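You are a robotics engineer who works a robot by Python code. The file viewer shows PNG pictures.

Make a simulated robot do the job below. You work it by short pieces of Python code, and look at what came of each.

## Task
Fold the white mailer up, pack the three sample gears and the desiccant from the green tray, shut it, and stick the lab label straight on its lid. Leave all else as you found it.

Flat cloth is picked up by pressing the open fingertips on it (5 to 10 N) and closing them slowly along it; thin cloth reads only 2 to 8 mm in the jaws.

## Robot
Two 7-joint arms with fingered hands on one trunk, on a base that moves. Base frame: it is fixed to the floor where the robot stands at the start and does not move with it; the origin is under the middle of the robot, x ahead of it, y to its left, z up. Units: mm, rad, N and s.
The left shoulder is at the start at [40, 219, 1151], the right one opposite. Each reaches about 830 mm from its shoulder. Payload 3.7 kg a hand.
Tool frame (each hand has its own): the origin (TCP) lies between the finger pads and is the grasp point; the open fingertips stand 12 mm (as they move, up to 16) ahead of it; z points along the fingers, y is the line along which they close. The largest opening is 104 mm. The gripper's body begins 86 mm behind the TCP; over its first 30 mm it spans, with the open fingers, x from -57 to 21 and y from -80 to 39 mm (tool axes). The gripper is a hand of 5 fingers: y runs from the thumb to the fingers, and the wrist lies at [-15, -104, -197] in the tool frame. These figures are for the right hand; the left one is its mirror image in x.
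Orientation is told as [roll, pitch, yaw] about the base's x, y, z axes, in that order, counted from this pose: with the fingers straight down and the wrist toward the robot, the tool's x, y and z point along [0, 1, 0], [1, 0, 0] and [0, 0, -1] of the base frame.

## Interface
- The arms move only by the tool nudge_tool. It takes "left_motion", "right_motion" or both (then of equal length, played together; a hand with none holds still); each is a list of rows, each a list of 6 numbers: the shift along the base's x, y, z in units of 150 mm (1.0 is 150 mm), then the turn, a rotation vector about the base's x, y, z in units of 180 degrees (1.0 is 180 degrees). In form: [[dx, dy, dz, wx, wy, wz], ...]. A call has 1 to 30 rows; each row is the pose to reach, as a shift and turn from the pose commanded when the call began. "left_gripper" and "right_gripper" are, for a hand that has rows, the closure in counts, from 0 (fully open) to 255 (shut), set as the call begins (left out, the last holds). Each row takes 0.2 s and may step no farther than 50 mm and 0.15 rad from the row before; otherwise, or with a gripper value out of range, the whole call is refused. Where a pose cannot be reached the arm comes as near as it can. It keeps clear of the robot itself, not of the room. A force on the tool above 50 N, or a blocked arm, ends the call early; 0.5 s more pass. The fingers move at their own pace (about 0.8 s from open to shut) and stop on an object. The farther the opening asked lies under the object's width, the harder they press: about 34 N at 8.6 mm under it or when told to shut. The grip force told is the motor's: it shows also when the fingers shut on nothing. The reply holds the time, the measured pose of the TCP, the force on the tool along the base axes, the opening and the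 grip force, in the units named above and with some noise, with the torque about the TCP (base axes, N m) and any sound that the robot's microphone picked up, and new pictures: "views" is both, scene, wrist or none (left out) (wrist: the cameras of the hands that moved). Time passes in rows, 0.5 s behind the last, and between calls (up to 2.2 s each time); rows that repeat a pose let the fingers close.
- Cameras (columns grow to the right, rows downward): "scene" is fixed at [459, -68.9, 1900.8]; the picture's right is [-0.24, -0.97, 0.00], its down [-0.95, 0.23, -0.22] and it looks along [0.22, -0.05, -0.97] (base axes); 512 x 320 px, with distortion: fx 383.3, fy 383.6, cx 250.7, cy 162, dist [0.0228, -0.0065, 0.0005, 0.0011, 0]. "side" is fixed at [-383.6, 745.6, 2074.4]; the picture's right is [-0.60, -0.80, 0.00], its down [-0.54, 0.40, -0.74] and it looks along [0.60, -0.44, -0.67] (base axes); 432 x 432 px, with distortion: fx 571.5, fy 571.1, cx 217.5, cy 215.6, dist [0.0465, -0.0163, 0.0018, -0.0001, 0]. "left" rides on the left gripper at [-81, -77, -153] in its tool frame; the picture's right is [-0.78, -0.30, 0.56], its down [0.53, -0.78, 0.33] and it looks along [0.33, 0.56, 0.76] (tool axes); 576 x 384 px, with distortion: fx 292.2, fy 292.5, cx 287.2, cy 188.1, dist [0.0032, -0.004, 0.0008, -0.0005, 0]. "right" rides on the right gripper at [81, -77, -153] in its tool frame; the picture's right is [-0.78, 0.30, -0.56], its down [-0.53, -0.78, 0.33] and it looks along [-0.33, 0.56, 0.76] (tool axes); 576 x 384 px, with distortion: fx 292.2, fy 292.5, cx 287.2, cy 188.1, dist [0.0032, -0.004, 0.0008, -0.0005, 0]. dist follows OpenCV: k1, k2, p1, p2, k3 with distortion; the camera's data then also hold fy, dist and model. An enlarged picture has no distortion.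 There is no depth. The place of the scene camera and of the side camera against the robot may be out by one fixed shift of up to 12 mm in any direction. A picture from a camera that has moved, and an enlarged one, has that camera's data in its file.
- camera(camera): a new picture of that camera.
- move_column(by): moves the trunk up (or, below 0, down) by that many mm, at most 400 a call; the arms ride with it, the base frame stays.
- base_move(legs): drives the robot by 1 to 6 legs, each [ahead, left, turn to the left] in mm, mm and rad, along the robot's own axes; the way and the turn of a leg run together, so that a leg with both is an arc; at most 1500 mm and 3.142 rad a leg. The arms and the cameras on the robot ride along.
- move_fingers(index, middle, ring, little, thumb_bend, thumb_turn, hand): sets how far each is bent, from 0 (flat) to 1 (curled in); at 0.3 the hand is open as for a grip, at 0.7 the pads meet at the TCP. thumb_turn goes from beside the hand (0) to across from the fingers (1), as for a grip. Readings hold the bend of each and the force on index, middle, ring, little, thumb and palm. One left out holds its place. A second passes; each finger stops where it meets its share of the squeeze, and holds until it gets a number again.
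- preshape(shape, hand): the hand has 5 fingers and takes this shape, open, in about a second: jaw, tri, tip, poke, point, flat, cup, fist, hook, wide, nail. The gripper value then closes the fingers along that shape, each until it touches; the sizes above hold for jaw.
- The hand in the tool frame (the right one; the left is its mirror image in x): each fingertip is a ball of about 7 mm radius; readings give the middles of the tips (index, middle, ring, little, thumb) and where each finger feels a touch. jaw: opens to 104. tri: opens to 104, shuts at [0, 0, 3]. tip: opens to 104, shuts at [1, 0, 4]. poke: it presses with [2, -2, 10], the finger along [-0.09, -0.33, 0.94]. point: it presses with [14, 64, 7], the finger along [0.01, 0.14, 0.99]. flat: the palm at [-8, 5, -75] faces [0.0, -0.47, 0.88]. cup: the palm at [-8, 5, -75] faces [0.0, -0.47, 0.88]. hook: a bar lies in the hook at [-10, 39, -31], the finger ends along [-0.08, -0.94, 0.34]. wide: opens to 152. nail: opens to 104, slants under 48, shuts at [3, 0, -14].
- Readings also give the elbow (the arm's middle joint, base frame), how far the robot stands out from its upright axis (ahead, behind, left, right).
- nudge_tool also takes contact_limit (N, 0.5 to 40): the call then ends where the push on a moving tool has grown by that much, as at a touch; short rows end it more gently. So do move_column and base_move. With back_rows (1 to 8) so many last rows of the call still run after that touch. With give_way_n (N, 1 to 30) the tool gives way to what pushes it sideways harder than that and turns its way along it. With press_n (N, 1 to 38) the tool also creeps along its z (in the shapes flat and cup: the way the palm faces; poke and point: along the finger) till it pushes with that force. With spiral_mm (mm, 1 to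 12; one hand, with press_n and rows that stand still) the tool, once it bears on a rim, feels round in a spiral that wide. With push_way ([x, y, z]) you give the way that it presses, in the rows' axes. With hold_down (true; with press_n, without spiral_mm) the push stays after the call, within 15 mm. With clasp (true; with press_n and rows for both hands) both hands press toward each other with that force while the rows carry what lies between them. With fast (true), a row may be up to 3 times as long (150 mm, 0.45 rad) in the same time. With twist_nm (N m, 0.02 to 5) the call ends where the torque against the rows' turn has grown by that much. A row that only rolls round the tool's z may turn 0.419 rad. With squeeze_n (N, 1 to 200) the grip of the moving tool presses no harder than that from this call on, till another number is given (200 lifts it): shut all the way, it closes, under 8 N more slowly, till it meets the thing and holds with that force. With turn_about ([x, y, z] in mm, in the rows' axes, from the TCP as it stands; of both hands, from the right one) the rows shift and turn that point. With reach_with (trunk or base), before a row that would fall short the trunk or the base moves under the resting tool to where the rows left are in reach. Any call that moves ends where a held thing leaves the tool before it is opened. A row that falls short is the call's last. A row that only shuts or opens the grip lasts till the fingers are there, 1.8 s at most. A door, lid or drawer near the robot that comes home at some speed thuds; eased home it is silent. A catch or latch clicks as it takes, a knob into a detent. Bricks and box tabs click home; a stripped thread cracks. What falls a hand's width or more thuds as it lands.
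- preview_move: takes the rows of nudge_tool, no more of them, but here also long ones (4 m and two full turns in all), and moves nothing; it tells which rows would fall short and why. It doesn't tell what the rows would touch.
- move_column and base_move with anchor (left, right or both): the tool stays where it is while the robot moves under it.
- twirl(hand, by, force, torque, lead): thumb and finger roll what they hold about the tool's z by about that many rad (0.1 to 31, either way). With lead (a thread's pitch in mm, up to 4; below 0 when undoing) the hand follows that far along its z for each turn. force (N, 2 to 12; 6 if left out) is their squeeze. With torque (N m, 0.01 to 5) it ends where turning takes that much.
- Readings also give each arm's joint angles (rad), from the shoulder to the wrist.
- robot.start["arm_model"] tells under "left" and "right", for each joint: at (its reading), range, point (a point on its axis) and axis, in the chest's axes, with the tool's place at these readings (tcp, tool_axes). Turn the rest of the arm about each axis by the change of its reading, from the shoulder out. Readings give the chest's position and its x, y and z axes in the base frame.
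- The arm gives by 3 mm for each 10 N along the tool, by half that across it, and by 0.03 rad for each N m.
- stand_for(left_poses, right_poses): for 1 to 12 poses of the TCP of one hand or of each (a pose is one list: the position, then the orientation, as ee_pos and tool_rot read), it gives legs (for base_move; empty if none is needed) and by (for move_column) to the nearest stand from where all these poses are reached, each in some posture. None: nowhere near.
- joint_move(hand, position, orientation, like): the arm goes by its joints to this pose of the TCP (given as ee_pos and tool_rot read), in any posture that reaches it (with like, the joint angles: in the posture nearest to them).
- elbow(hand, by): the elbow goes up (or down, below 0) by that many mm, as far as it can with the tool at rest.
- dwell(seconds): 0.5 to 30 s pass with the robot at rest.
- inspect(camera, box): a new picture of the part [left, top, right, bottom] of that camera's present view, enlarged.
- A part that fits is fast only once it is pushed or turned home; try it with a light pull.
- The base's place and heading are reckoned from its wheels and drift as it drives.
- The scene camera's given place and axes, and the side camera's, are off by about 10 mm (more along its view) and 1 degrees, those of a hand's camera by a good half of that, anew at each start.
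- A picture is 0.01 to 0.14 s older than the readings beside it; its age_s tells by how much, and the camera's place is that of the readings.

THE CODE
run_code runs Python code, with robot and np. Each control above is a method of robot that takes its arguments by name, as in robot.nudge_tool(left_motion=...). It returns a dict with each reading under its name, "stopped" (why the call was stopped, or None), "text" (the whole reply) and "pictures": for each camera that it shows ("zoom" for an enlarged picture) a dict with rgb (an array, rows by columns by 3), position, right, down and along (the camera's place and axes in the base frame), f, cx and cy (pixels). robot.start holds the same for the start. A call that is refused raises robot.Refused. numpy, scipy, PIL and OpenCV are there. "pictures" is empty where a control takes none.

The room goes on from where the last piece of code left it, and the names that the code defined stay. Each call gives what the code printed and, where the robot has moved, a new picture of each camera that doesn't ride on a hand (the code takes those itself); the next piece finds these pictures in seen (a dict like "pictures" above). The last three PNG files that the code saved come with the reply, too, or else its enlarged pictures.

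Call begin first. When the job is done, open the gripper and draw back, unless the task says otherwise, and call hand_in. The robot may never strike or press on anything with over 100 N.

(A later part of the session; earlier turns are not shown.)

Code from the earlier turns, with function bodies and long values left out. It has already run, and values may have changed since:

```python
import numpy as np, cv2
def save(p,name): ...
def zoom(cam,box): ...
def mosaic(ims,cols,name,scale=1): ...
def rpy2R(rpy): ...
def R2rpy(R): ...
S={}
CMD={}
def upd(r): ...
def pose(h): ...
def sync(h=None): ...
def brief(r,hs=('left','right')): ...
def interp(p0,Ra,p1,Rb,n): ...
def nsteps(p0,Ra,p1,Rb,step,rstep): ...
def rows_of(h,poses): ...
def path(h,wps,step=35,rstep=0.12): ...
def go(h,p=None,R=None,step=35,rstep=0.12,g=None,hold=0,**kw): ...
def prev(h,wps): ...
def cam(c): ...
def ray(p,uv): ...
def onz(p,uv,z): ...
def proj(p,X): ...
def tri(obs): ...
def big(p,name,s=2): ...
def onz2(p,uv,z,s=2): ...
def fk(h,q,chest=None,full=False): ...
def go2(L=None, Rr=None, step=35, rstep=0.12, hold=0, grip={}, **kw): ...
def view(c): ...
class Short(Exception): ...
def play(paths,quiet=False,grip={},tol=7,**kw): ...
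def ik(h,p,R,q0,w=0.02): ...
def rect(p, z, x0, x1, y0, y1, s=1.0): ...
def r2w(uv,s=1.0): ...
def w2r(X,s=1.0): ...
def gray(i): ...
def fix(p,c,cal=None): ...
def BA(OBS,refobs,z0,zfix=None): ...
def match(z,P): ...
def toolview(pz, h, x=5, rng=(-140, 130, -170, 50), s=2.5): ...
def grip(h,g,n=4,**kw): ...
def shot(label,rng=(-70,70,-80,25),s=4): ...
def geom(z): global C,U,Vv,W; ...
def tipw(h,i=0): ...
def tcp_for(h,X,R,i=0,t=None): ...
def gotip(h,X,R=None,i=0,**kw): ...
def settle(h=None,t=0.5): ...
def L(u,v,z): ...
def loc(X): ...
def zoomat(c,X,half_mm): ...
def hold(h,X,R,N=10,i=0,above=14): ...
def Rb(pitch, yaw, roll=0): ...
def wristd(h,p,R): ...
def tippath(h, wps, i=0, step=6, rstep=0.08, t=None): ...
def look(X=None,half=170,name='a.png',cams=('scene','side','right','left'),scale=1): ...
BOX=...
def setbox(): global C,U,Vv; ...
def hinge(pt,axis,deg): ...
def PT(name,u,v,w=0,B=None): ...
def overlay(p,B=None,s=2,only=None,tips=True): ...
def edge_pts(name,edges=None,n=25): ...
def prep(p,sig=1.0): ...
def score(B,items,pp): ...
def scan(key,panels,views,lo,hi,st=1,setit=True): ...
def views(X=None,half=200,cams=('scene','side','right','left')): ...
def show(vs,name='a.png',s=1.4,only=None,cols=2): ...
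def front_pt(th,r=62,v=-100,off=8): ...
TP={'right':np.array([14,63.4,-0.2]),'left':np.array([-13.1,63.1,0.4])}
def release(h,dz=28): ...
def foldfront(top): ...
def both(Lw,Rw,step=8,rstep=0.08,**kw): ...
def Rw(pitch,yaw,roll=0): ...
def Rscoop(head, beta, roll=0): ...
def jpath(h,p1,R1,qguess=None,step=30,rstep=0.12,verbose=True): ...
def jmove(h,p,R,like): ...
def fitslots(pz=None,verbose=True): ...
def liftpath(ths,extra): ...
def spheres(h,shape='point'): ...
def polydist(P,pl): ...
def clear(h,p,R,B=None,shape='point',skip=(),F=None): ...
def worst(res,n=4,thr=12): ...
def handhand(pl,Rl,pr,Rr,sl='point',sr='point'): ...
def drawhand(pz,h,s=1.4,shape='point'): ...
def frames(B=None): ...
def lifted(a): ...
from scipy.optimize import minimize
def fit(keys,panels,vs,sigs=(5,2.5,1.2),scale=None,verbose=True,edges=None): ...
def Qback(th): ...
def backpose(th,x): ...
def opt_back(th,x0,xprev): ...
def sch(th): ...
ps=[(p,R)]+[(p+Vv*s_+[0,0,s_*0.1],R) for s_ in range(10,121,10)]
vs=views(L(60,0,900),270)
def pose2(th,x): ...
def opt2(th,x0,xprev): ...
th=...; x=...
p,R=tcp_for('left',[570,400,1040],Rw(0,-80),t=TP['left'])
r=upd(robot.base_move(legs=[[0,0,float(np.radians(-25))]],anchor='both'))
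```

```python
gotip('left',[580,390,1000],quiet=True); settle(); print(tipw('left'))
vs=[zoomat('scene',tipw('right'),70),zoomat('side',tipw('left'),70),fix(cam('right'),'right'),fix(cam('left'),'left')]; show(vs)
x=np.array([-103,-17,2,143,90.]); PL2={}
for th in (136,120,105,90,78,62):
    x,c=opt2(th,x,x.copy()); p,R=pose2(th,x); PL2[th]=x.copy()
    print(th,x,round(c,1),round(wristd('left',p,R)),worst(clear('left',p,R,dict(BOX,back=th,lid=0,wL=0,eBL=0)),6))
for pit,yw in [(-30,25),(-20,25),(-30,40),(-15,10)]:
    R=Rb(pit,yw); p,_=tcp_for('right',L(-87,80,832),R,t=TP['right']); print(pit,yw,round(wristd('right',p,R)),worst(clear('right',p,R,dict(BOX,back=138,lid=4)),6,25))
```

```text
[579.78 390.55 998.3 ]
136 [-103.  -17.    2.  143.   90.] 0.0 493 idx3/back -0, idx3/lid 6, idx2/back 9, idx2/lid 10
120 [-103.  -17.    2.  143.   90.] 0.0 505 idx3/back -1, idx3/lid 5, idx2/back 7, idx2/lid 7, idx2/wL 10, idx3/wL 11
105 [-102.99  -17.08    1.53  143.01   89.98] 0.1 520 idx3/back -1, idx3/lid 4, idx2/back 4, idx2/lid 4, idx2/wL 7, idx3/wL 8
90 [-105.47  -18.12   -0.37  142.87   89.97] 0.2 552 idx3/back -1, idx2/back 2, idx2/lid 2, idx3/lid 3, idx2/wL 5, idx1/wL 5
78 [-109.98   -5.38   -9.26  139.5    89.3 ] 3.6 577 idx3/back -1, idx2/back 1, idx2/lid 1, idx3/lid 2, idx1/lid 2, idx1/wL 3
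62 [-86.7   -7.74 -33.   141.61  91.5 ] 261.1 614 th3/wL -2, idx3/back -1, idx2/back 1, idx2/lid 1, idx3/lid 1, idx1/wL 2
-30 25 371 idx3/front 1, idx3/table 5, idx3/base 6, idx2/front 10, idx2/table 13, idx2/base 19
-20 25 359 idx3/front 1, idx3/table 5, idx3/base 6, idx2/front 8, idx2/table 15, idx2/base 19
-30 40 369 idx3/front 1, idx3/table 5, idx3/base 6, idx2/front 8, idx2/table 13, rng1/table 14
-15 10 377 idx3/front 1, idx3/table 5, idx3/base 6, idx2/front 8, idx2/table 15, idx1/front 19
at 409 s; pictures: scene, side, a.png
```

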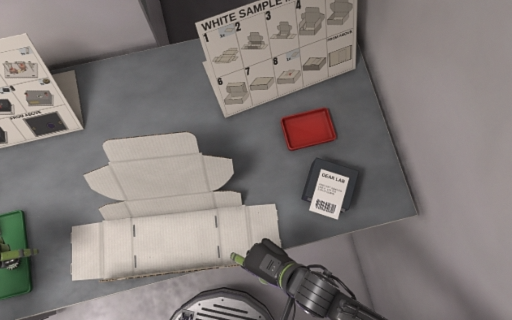

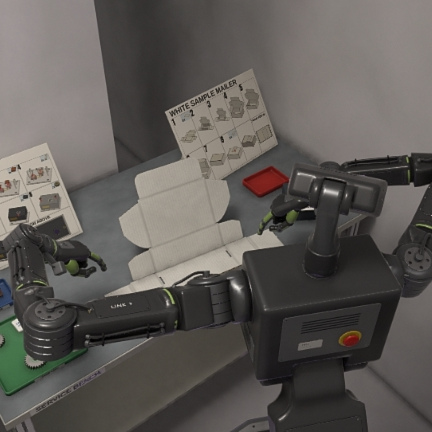

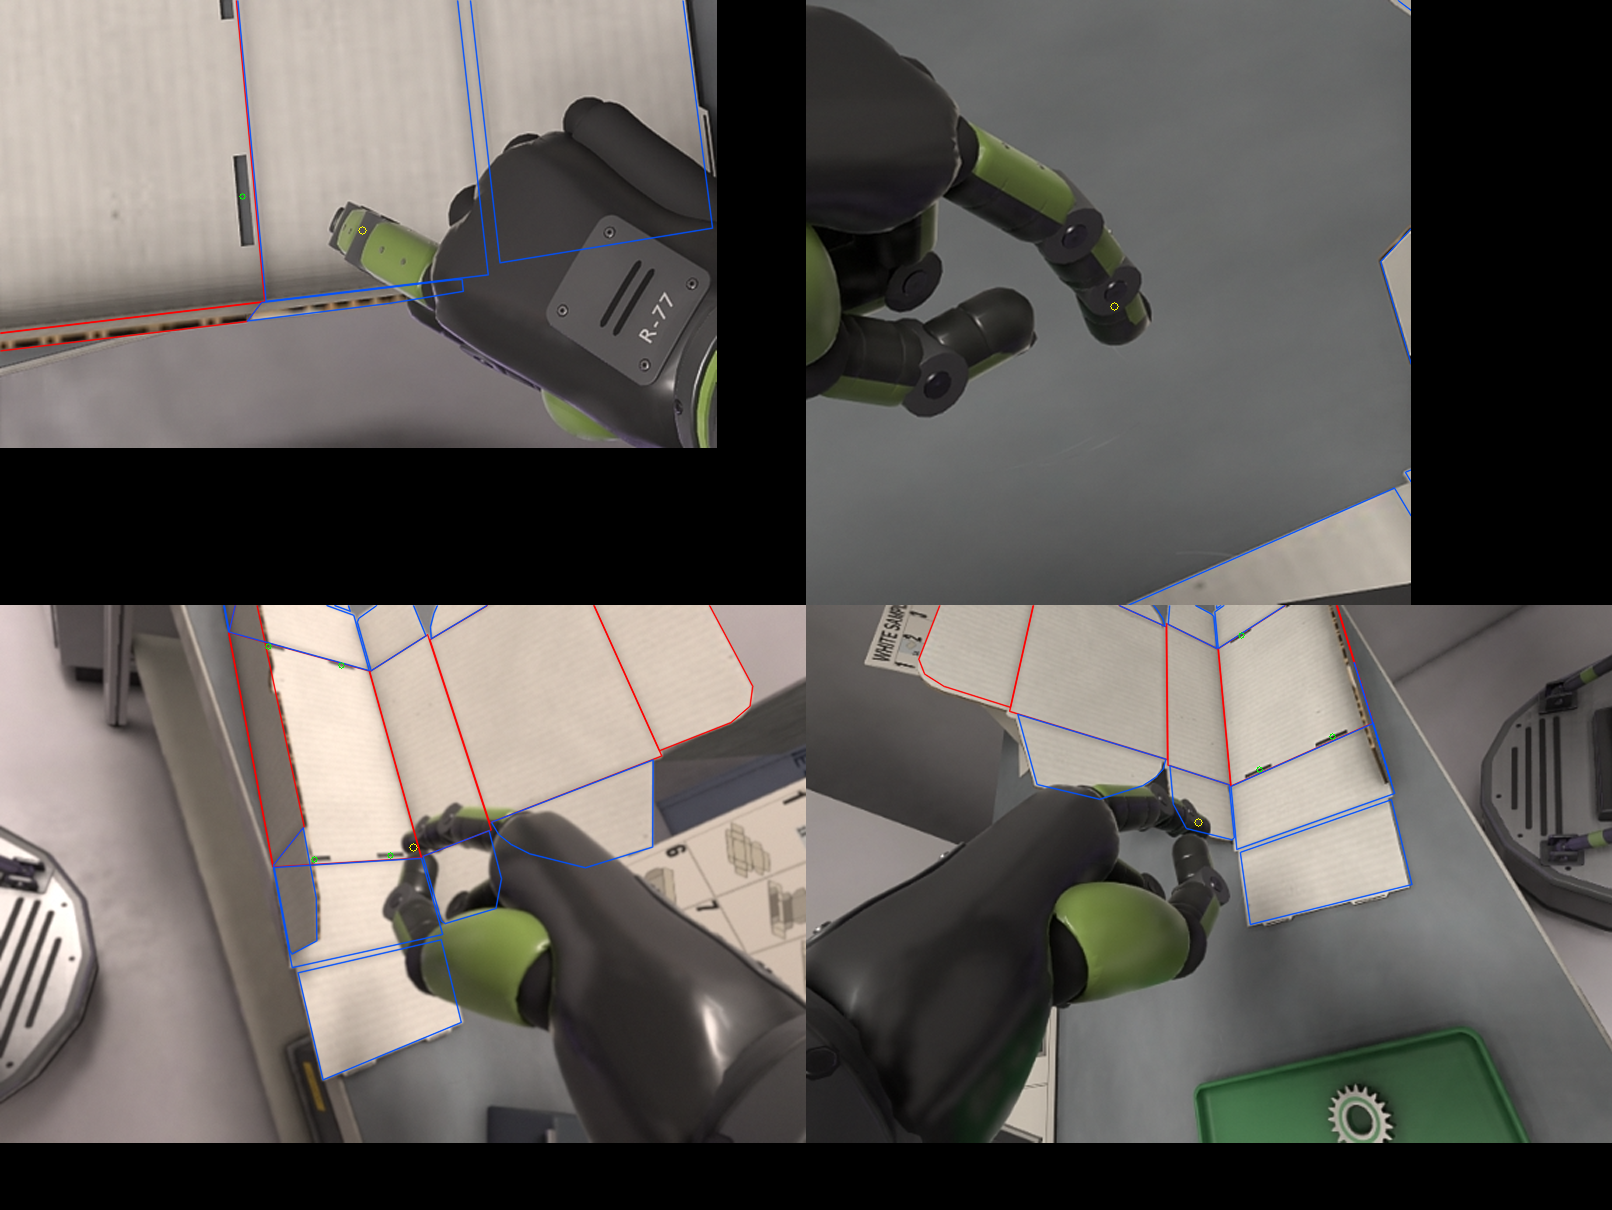

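```python
r=upd(robot.move_column(by=-100,anchor='both')); settle(); print(S['chest position'],tipw('left'),tipw('right'))
for x0 in ([-115,-40,-10,140,90],[-110,-25,-20,135,92],[-120,-30,10,140,95],[-105,-45,-25,143,92]):
    x,c=opt2(62,np.array(x0,float),np.array(x0,float)); p,R=pose2(62,x)
    print(x,round(c,1),round(wristd('left',p,R)),worst(clear('left',p,R,dict(BOX,back=62,lid=0,wL=0,eBL=0)),7))
```

```text
[92.2, 130.7, 1068.4] [580.08 390.25 998.2 ] [467.86 -39.91 969.05]
[-92.54 -47.78  -8.59 141.19  96.88] 51.6 589 idx3/back -1, idx2/eBL -1, idx2/back -1, idx1/wL 0, idx1/eBL 1, idx3/eBL 1, idx2/wL 2
[-84.6  -44.6  -20.98 138.8   83.43] 47.2 588 idx3/back -1, idx1/wL 0, idx2/back 0, idx1/back 2, idx2/lid 2, idx2/wL 2, idx2/eBL 2
[-106.52  -50.36   13.98  148.87  108.9 ] 54.6 584 idx2/eBL -2, idx3/eBL -1, idx3/back -1, idx2/wL 1, idx3/wL 2, idx2/back 2, idx3/lid 2
[-84.84 -44.9  -19.99 138.69  90.15] 46.9 588 idx3/back -1, idx2/back 0, idx1/wL 0, idx2/eBL 1, idx1/eBL 1, idx2/wL 2, th3/eBL 3
at 412 s; pictures: scene, side
```

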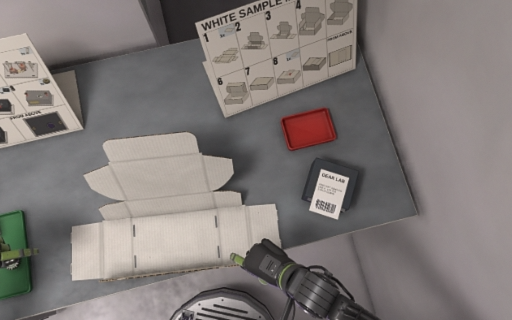

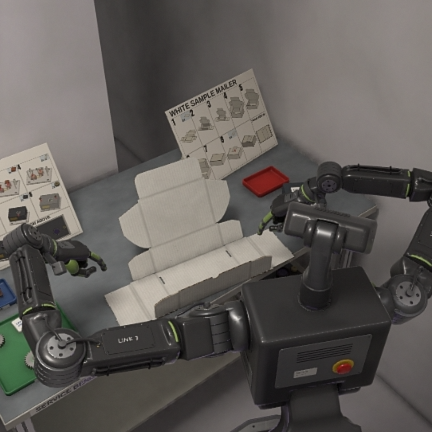

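```python
SC2=np.array([[62,-85,-44,-20,139,92],[78,-99,-31,-11,141,90],[90,-105,-21,-2,143,90],[105,-104,-17,1,143,90],[140,-103,-17,2,141,90]])
def sc2(th): return np.array([np.interp(th,SC2[:,0],SC2[:,k]) for k in range(1,6)])
B0=dict(BOX,wL=0,eBL=0)
pe,Re=pose2(62,sc2(62)); nrm=Qback(63)@np.array([0,0,-1.]); 
entry=[(pe+nrm*5+Vv*s_+[0,0,max(0,s_-90)*0.6]-U*max(0,s_-100)*0.5,Re) for s_ in (170,130,100,70,40,20,0)]
for p,R in entry: print(round(wristd('left',p,R)),worst(clear('left',p,R,B0),6,15),(p+R@np.array([15,-104,-197])).round())
for th in (66,72,78,84,90,105,120,136):
    p,R=pose2(th,sc2(th)); print(th,round(wristd('left',p,R)),worst(clear('left',p,R,dict(B0,back=th,lid=0)),6))
prev('left',entry+[pose2(th,sc2(th)) for th in range(62,137,8)])
for pit,yw in [(-20,25),(-10,35),(0,30)]:
    R=Rb(pit,yw); prev('right',[tcp_for('right',X,R,t=TP['right']) for X in (L(-120,0,940),L(-112,70,900),L(-105,80,834),L(-87,80,832))])
```

```text
623  [755. 601. 928.]
624  [771. 559. 904.]
628 idx3/eBL 7, th1/table 14 [782. 528. 886.]
617 idx3/eBL 6, idx2/eBL 7, th1/table 8, rng2/table 9, lit2/table 11, wc/table 12 [779. 498. 880.]
606 idx3/eBL 6, idx2/eBL 7, th1/table 8, th3/eBL 9, rng2/table 9, idx1/eBL 10 [775. 468. 880.]
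599 idx3/back 6, idx3/eBL 6, idx2/eBL 7, th1/table 8, idx1/eBL 8, th3/eBL 9 [773. 448. 880.]
593 idx3/back 6, idx2/back 7, idx1/wL 7, idx2/eBL 8, idx1/eBL 8, th1/table 8 [771. 428. 880.]
66 586 idx3/back -1, idx2/back 1, idx1/wL 1, idx2/eBL 2, idx2/wL 2, idx2/lid 2
72 581 idx3/back -1, idx2/back 1, idx2/lid 2, idx2/wL 3, idx1/wL 3, th3/eBL 4
78 576 idx3/back -1, idx2/back 2, idx2/lid 3, idx3/lid 4, idx2/wL 4, idx1/wL 5
84 559 idx3/back -1, idx2/back 2, idx2/lid 3, idx3/lid 3, idx2/wL 4, idx1/wL 6
90 542 idx3/back -1, idx2/back 3, idx2/lid 3, idx3/lid 3, idx2/wL 5, idx1/wL 7
105 507 idx3/back -1, idx3/lid 4, idx2/back 4, idx2/lid 5, idx2/wL 8, idx3/wL 8
120 490 idx3/back -1, idx3/lid 6, idx2/back 7, idx2/lid 7, idx2/wL 10, idx3/wL 11
136 474 idx3/back -0, idx3/lid 7, idx2/back 9, idx2/lid 10
left hand would fall short: row 1, 2, 3, 4 (row 1: joint 6 at its end (1 is at the shoulder); short by 22.0 mm and 0.122 rad; another posture of the arm reaches the last pose; with reach_with the robot looks for a place from which the rows are in reach)
left fingertips at the last pose, as now bent (base frame): [[590.0, 196.0, 872.0], [639.0, 266.0, 907.0], [655.0, 266.0, 911.0], [666.0, 263.0, 917.0], [599.0, 233.0, 887.0]]
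right hand would fall short: row 1 (row 1: joint 4 at its end (1 is at the shoulder); short by 51.0 mm and 0.157 rad; another posture of the arm reaches the last pose; with reach_with the robot looks for a place from which the rows are in reach)
right fingertips at the last pose, as now bent (base frame): [[463.0, 198.0, 830.0], [391.0, 149.0, 860.0], [391.0, 133.0, 865.0], [394.0, 121.0, 867.0], [426.0, 190.0, 845.0]]
every row is in reach
right fingertips at the last pose, as now bent (base frame): [[463.0, 198.0, 830.0], [406.0, 140.0, 874.0], [410.0, 125.0, 880.0], [415.0, 114.0, 883.0], [431.0, 185.0, 852.0]]
every row is in reach
right fingertips at the last pose, as now bent (base frame): [[463.0, 198.0, 831.0], [409.0, 149.0, 888.0], [413.0, 134.0, 894.0], [417.0, 123.0, 897.0], [433.0, 189.0, 858.0]]
at 412 s; pictures: scene, side
```

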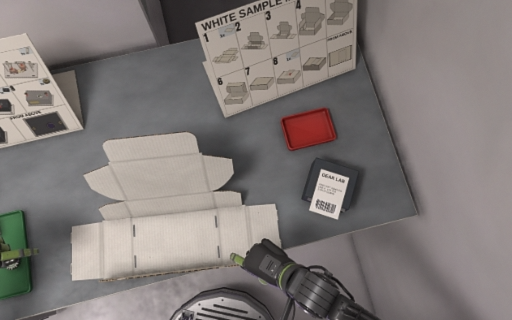

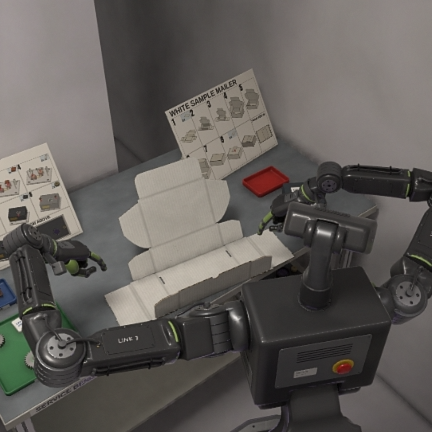

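```python
r=upd(robot.base_move(legs=[[37,50,0]],anchor='both')); settle(); brief(r); print(S['robot x, y, heading'],S['chest position'],S['left_joint angles'],S['right_joint angles'])
def opt2(th,x0,xprev,reach=565):
    F=frames(dict(BOX,back=th,lid=0,wL=0,eBL=0))
    def f(x):
        p,R=pose2(th,x); res=clear('left',p,R,F=F); c=0
        for (a,b),dv in res.items():
            need=(-0.5 if a=='idx3' and b=='back' else 1.5) if a.startswith('idx') else (25 if b in('table','tray') else 5 if a.startswith('th') else 8)
            c+=max(0,need-dv)**2
        c+=max(0,wristd('left',p,R)-reach)**2*0.1+0.03*(x[3]-143)**2+0.03*(x[4]-92)**2+0.004*np.sum((x[:3]-xprev[:3])**2)+0.02*max(0,935-(p+R@np.array([15,-104,-197]))[2])**2
        return c
    s=minimize(f,x0,method='Nelder-Mead',options=dict(initial_simplex=np.vstack([x0,x0+np.diag([8,8,10,5,5.])]),maxfev=300,xatol=0.5,fatol=0.05))
    return s.x,s.fun
for x0 in ([-90,-30,-20,140,92],[-100,-35,-10,143,92]):
    x,c=opt2(62,np.array(x0,float),np.array(x0,float)); p,R=pose2(62,x)
    print(x,round(c,1),round(wristd('left',p,R)),worst(clear('left',p,R,dict(BOX,back=62,lid=0,wL=0,eBL=0)),7),(p+R@np.array([15,-104,-197])).round())
```

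```text
t=414.4 stopped=None
 left p=[580.0, 453.7, 998.4] rpy=[0.001, -0.005, -1.394] F=[-0.2, -0.2, -0.6] w=96.2 g=0.0 ff=[0.0, 0.0, 0.1, 0.0, 0.1, 0.0]
 right p=[433.8, -92.6, 969.5] rpy=[-0.002, 0.002, 0.783] F=[0.3, 0.7, 0.3] w=95.8 g=0.0 ff=[0.0, 0.0, 0.0, 0.1, 0.0, 0.1]
[145.7, 158.8, -0.433] [144.5, 158.8, 1068.5] [0.944, 2.065, -0.805, 1.871, 2.459, -1.337, -1.066] [2.03, 0.99, -1.745, 2.171, 1.929, -0.962, -0.058]
[-93.47 -30.31 -24.81 142.99  91.98] 0.3 561 idx3/back -1, idx2/back 1, idx2/lid 2, idx3/lid 2, idx2/wL 2, idx1/wL 3, idx3/wL 4 [814. 395. 935.]
[-100.94  -33.28  -16.69  143.42   92.21] 0.5 566 idx3/back -1, idx2/back 1, idx2/lid 1, idx2/wL 2, idx3/lid 2, idx1/wL 2, idx3/wL 4 [819. 392. 935.]
at 414 s; pictures: scene, side
```

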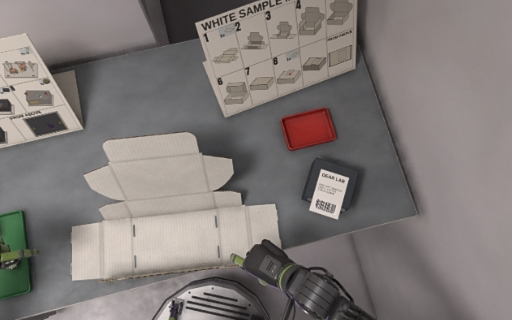

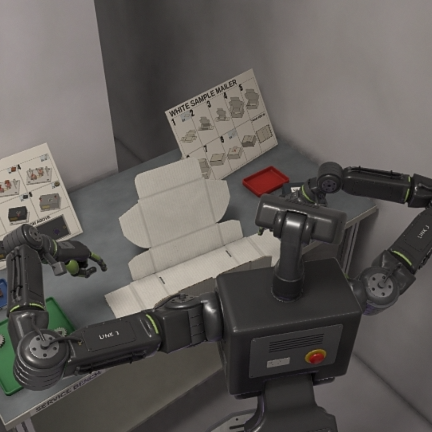

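```python
print(S['left_elbow'],S['right_elbow'])
SC2=np.array([[62,-94,-30,-24,143,92],[78,-101,-26,-12,143,91],[90,-105,-21,-3,143,90],[105,-104,-17,1,143,90],[140,-103,-17,2,141,90]])
pe,Re=pose2(62,sc2(62))
entry=[(pe+nrm*5+Vv*s_+[0,0,max(0,s_-90)*0.6]-U*max(0,s_-100)*0.5,Re) for s_ in (150,125,100,70,40,20,0)]
for p,R in entry: print(round(wristd('left',p,R)),worst(clear('left',p,R,B0),6,15),(p+R@np.array([15,-104,-197])).round())
for th in (66,72,78,84,90):
    p,R=pose2(th,sc2(th)); print(th,round(wristd('left',p,R)),worst(clear('left',p,R,dict(B0,back=th,lid=0)),6))
pre=path('left',[entry[0]]); print([worst(clear('left',p,R,B0),2,20) for p,R in pre])
prev('left',entry+[pose2(th,sc2(th)) for th in range(62,137,8)])
for pit,yw in [(-10,35),(0,30),(0,45),(10,30)]:
    R=Rb(pit,yw); W_=[tcp_for('right',X,R,t=TP['right']) for X in (L(-108,0,940),L(-105,75,915),L(-100,80,834),L(-87,80,832))]; prev('right',W_); print(worst(clear('right',*W_[-1],dict(BOX,back=138,lid=4)),6,25))
```

```text
[298.1, 646.2, 1159.7] [140.6, -359.1, 1150.7]
583  [811. 546. 971.]
586  [820. 520. 956.]
591 idx3/eBL 9 [830. 493. 941.]
582 idx3/eBL 6, idx2/eBL 10 [826. 464. 935.]
574 idx3/eBL 6, idx2/eBL 8, th3/eBL 14, idx1/wL 14, idx3/back 14, idx2/wL 15 [823. 434. 935.]
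569 idx3/back 6, idx3/eBL 6, idx2/eBL 8, idx2/wL 9, idx2/back 10, idx1/wL 10 [820. 414. 935.]
564 idx3/back 6, idx2/back 8, idx2/lid 8, idx3/lid 9, idx2/wL 9, idx1/wL 10 [818. 394. 935.]
66 551 idx3/back -1, idx2/back 2, idx2/lid 2, idx3/lid 2, idx2/wL 3, idx1/wL 4
72 538 idx3/back -1, idx2/back 2, idx2/lid 2, idx3/lid 3, idx2/wL 3, idx1/wL 5
78 525 idx3/back -1, idx2/back 2, idx2/lid 2, idx3/lid 3, idx2/wL 4, idx3/wL 6
84 508 idx3/back -1, idx2/back 3, idx2/lid 3, idx3/lid 3, idx2/wL 5, idx3/wL 6
90 490 idx3/back -1, idx2/back 3, idx2/lid 3, idx3/lid 3, idx2/wL 5, idx3/wL 7
['', '', '', '', '', '', '']
every row is in reach
left fingertips at the last pose, as now bent (base frame): [[591.0, 196.0, 872.0], [640.0, 267.0, 907.0], [656.0, 266.0, 911.0], [667.0, 263.0, 916.0], [600.0, 234.0, 887.0]]
right hand would fall short: row 1, 2, 3 (row 1: joint 4 at its end (1 is at the shoulder); short by 69.0 mm and 0.14 rad; another posture of the arm reaches the last pose; with reach_with the robot looks for a place from which the rows are in reach)
right fingertips at the last pose, as now bent (base frame): [[463.0, 198.0, 831.0], [406.0, 140.0, 875.0], [409.0, 125.0, 880.0], [415.0, 114.0, 883.0], [430.0, 185.0, 852.0]]
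idx3/front 1, idx3/table 5, idx2/front 5, idx3/base 6, idx1/front 12, lit1/front 13
every row is in reach
right fingertips at the last pose, as now bent (base frame): [[463.0, 198.0, 831.0], [409.0, 149.0, 888.0], [412.0, 134.0, 894.0], [417.0, 123.0, 897.0], [433.0, 189.0, 858.0]]
idx3/front 1, idx2/front 4, wr/tuck 4, idx3/table 5, idx3/base 6, idx1/front 8
every row is in reach
right fingertips at the last pose, as now bent (base frame): [[463.0, 198.0, 831.0], [424.0, 136.0, 888.0], [431.0, 122.0, 894.0], [438.0, 113.0, 897.0], [436.0, 182.0, 858.0]]
wr/tuck -20, wc/tuck -13, lit1/front -9, lit2/front -4, rng1/front -4, idx3/front 1
every row is in reach
right fingertips at the last pose, as now bent (base frame): [[463.0, 198.0, 831.0], [419.0, 153.0, 899.0], [423.0, 138.0, 906.0], [428.0, 128.0, 909.0], [437.0, 192.0, 863.0]]
wr/tuck -27, idx3/front 1, idx1/front 2, idx2/front 2, rng1/front 2, lit1/front 2
at 414 s; pictures: scene, side
```

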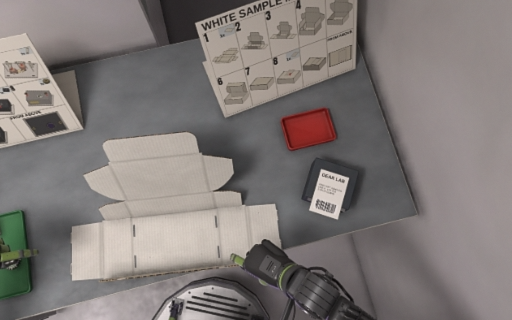

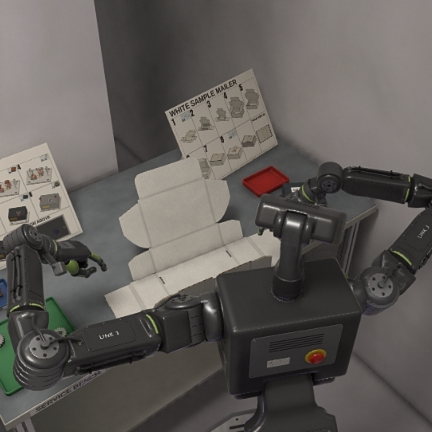

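```python
R1=Rb(0,30); R2=Rb(-6,28)
W_=[tcp_for('right',X,R,t=TP['right']) for X,R in ((L(-108,0,945),R1),(L(-108,75,915),R1),(L(-102,82,850),R2),(L(-87,82,832),R2))]; prev('right',W_)
print([worst(clear('right',p,R),2,8) for p,R in path('right',W_)])
play({'right':path('right',W_[:3],step=25)}); settle('right')
gotip('right',L(-100,82,833),quiet=True); settle('right')
gotip('right',L(-88.5,82,833),step=3,quiet=True); print(loc(tipw('right')),S['right_finger forces'],S['right_elbow'])
play({'left':path('left',entry[:3],step=25)}); settle('left'); print(S['left_elbow'])
r=play({'left':path('left',entry[3:],step=5)},contact_limit=3); print(loc(tipw('left')),S['left_elbow'])
fitslots(); vs=[zoomat('scene',L(60,50,900),250),zoomat('side',L(30,100,880),200),fix(cam('right'),'right'),fix(cam('left'),'left')]; show(vs)
```

```text
every row is in reach
right fingertips at the last pose, as now bent (base frame): [[463.0, 200.0, 831.0], [402.0, 151.0, 880.0], [404.0, 135.0, 886.0], [408.0, 124.0, 889.0], [430.0, 192.0, 854.0]]
['', '', '', '', '', '', '', '', '', '', '', '', 'idx3/front 1, idx3/table 5']
t=418.4 stopped=None
 right p=[395.9, 167.2, 843.7] rpy=[0.0, -0.105, 0.38] F=[0.2, -0.1, -0.5] w=95.8 g=0.0 ff=[0.0, 0.0, 0.1, 0.0, 0.0, 0.0]
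  | right joints allow a turn about the tool's z of: [0.0, -1.745]
[-89.67  81.25 832.21] [0.0, 0.0, 0.1, 0.0, 0.0, 0.0] [385.6, -168.5, 1087.0]
t=425.5 stopped=None
 left p=[706.2, 335.6, 842.1] rpy=[-0.422, -0.518, -1.753] F=[0.3, -0.3, 0.5] w=96.2 g=0.2 ff=[0.1, 0.0, 0.0, 0.1, 0.0, 0.0]
  | left joints allow a turn about the tool's z of: [0.0, -4.014]
[540.8, 495.1, 993.7]
t=430.4 stopped=None
 left p=[690.9, 237.2, 838.5] rpy=[-0.413, -0.53, -1.757] F=[-0.3, 0.0, 0.7] w=96.2 g=0.0 ff=[0.0, 0.1, 0.0, 0.0, 0.0, 0.1]
  | left joints allow a turn about the tool's z of: [0.349, -4.014]
[117.05  93.08 874.25] [539.1, 485.7, 984.9]
slots 4 [541.51 110.82] -6.86757523293917 res 0.28422724637527014
at 430 s; pictures: scene, side, a.png
```

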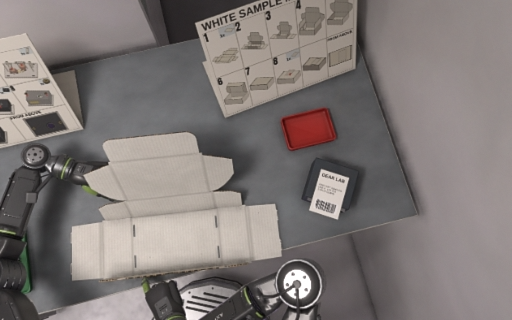

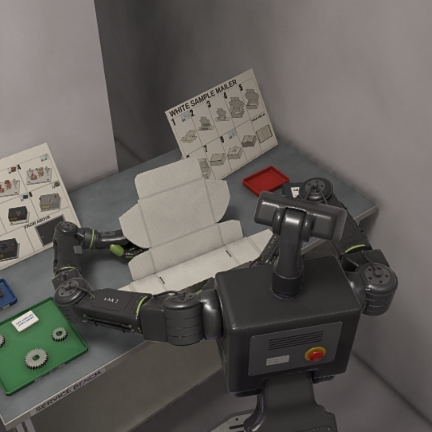

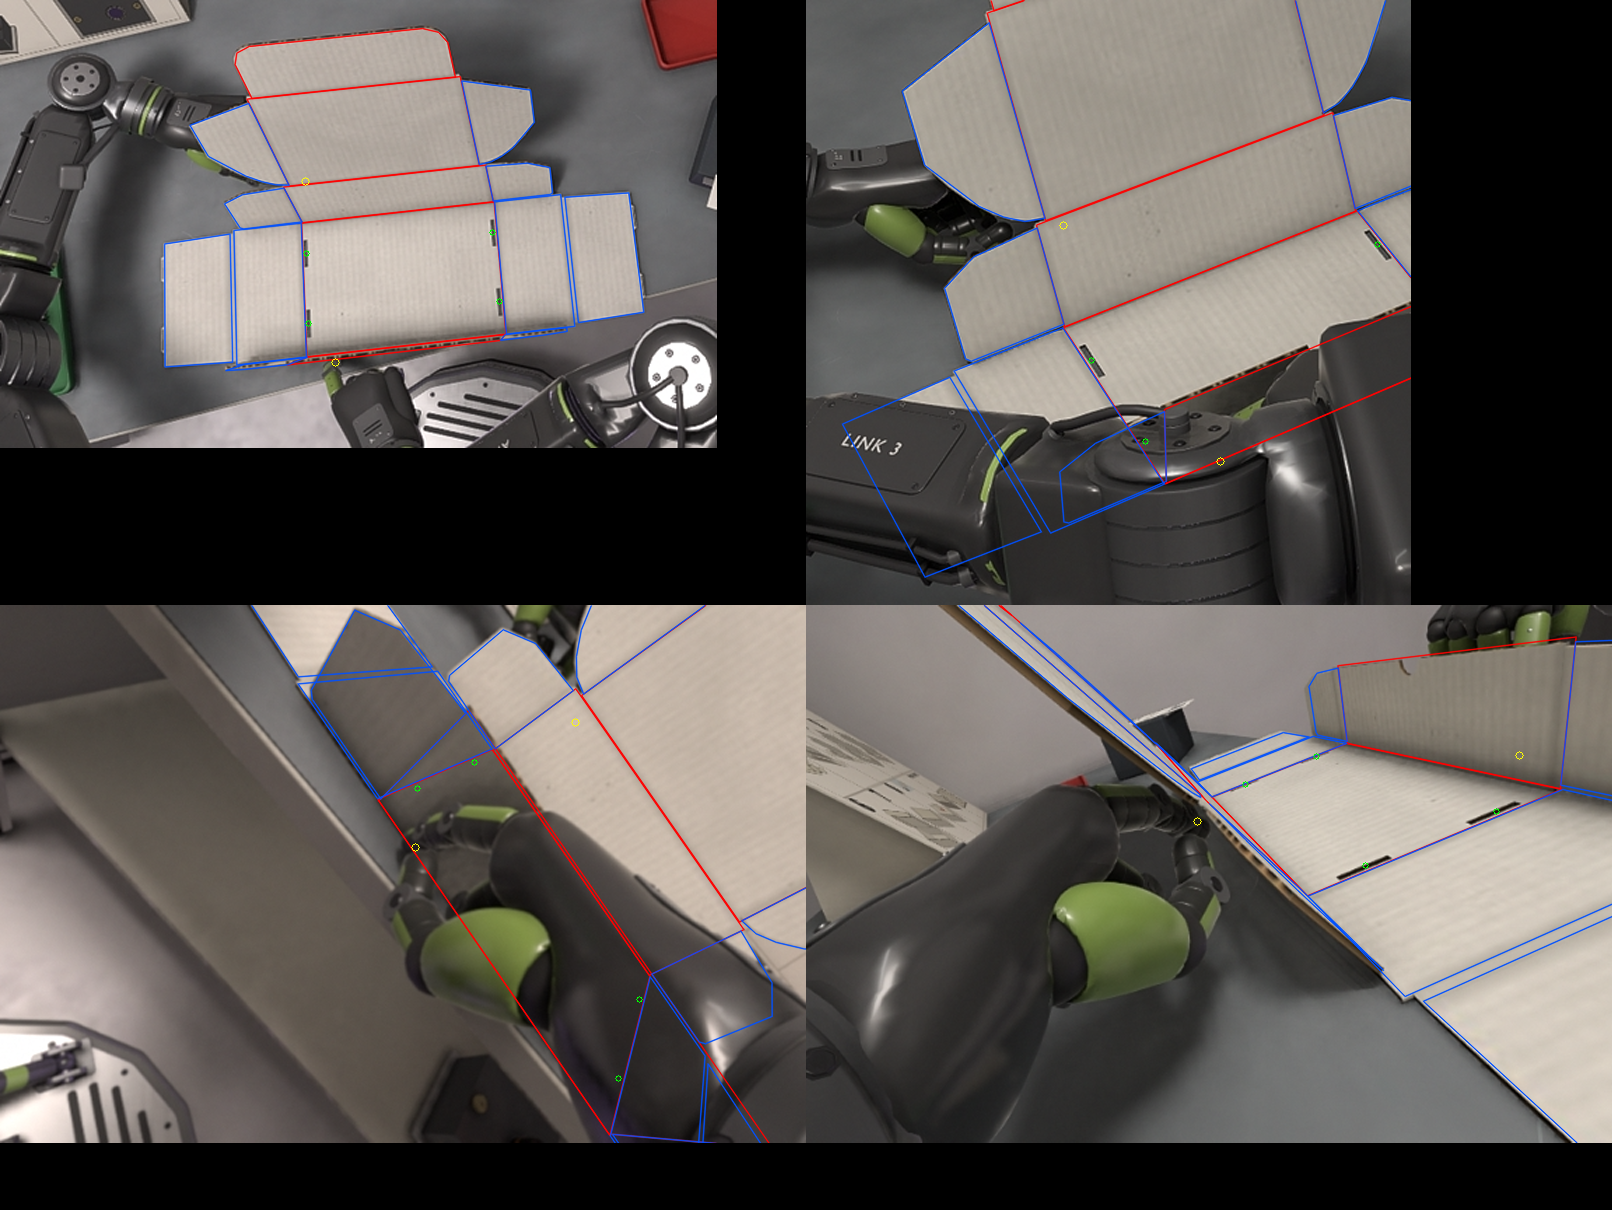

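```python
for a,b in ((62,80),(83,100)):
    r=play({'left':[pose2(th,sc2(th)) for th in list(range(a,b,3))+[b]]},quiet=True,tol=10)
    print(b,loc(tipw('left')),S['left_ft_force'],S['left_finger forces'],r.get('left_touch'),S['right_ft_force'],S['right_finger forces'])
BOX.update(back=97)
vs=[zoomat('scene',L(0,30,900),250),zoomat('side',L(30,50,920),250),fix(cam('right'),'right'),fix(cam('left'),'left')]
fit(['x','y','yaw','tilt','back'],['tuck','wR','wL','rL','rR','sL','sR'],vs[:2]); show(vs)
```

```text
80 [ 94.45  90.88 885.45] [1.0, -0.1, -0.1] [1.2, 0.0, 0.1, 0.1, 0.1, 0.1] [[-19.1, 65.6, 3.2], None, None, None, None] [-1.6, 0.3, 0.9] [1.8, 0.0, 0.0, 0.1, 0.0, 0.1]
100 [ 73.56  92.01 888.07] [2.9, 0.5, 1.8] [2.6, 0.0, 0.0, 0.1, 0.1, 0.0] [[-18.1, 67.3, 5.0], None, None, None, None] [-2.8, 0.7, -0.1] [2.4, 0.0, 0.1, 0.0, 0.0, 0.1]
{'x': 540.0, 'y': 110.8, 'yaw': -6.7, 'tilt': -0.3, 'back': 100.0} score 1967
at 434 s; pictures: scene, side, a.png
```

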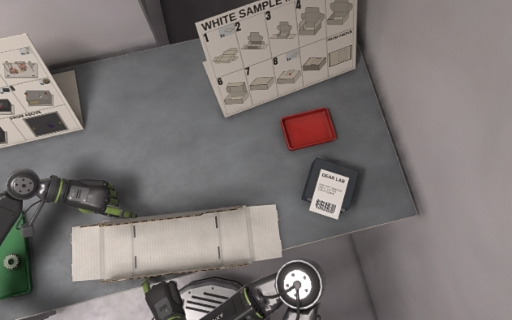

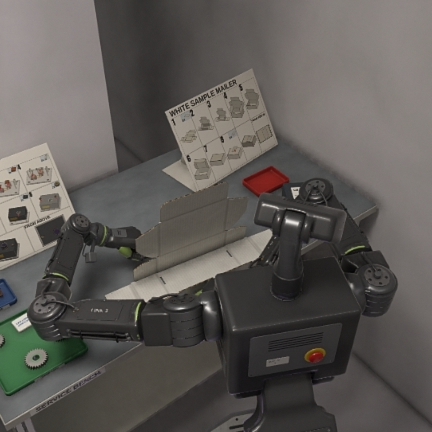

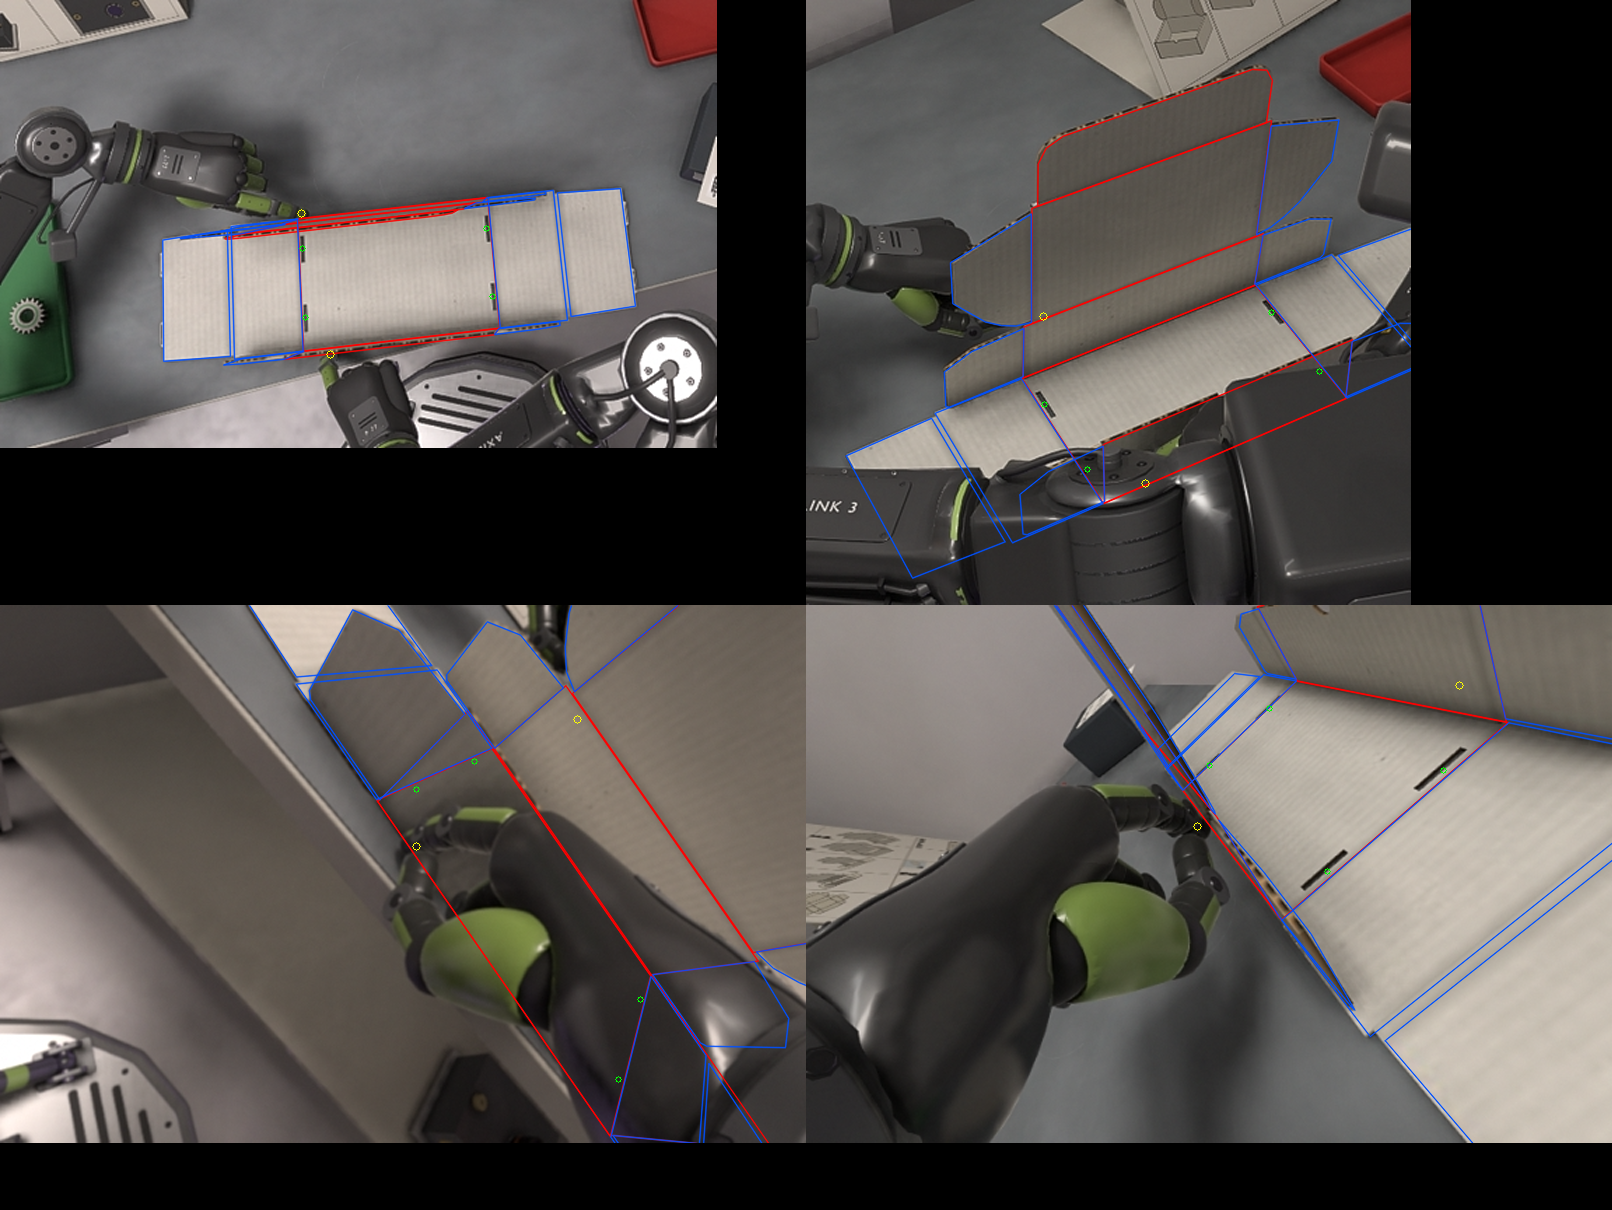

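```python
def overbend(top):
    for a,b in ((103,120),(123,top)):
        r=play({'left':[pose2(th,sc2(th)) for th in list(range(a,b,3))+[b]]},quiet=True,tol=10)
        print(b,loc(tipw('left')),S['left_ft_force'],S['left_finger forces'],r.get('left_touch'),S['right_ft_force'],S['right_finger forces'])
    BOX.update(back=top,lid=2)
    vs=[zoomat('scene',L(0,30,900),250),zoomat('side',L(30,50,920),250),fix(cam('right'),'right'),fix(cam('left'),'left')]
    fit(['back','lid'],['tuck','wR','wL','eBL','eBR'],vs[:2]); show(vs,'b.png')
    r=play({'left':[pose2(th,sc2(th)) for th in range(top-4,77,-4)]},quiet=True,tol=10); print(S['left_finger forces'])
    BOX.update(back=88,lid=0); fitslots()
    vs=[zoomat('scene',L(0,30,900),250),zoomat('side',L(30,50,920),250),fix(cam('right'),'right'),fix(cam('left'),'left')]
    fit(['back','lid'],['tuck','wR','wL','eBL','eBR'],vs[:2]); show(vs)
overbend(134)
```

```text
120 [ 51.24  88.37 882.89] [3.7, 0.3, 0.7] [3.3, 0.0, 0.0, 0.1, 0.0, 0.0] [[-18.0, 69.5, 4.6], None, None, None, None] [-3.9, 0.0, 0.3] [3.2, 0.0, 0.0, 0.0, 0.0, 0.0]
134 [ 37.4   88.44 875.35] [4.0, -0.6, 1.8] [3.7, 0.1, 0.0, 0.0, 0.1, 0.0] [[-18.3, 68.1, 5.0], None, None, None, None] [-3.4, -0.7, 0.8] [3.6, 0.1, 0.0, 0.0, 0.0, 0.1]
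{'back': 134.3, 'lid': -2.4} score 1759
[0.0, 0.0, 0.0, 0.1, 0.0, 0.0]
slots 4 [540.99 110.77] -7.64411937754363 res 0.30818946286864407
{'back': 96.6, 'lid': -7.2} score 1052
at 441 s; pictures: scene, side, b.png, a.png
```

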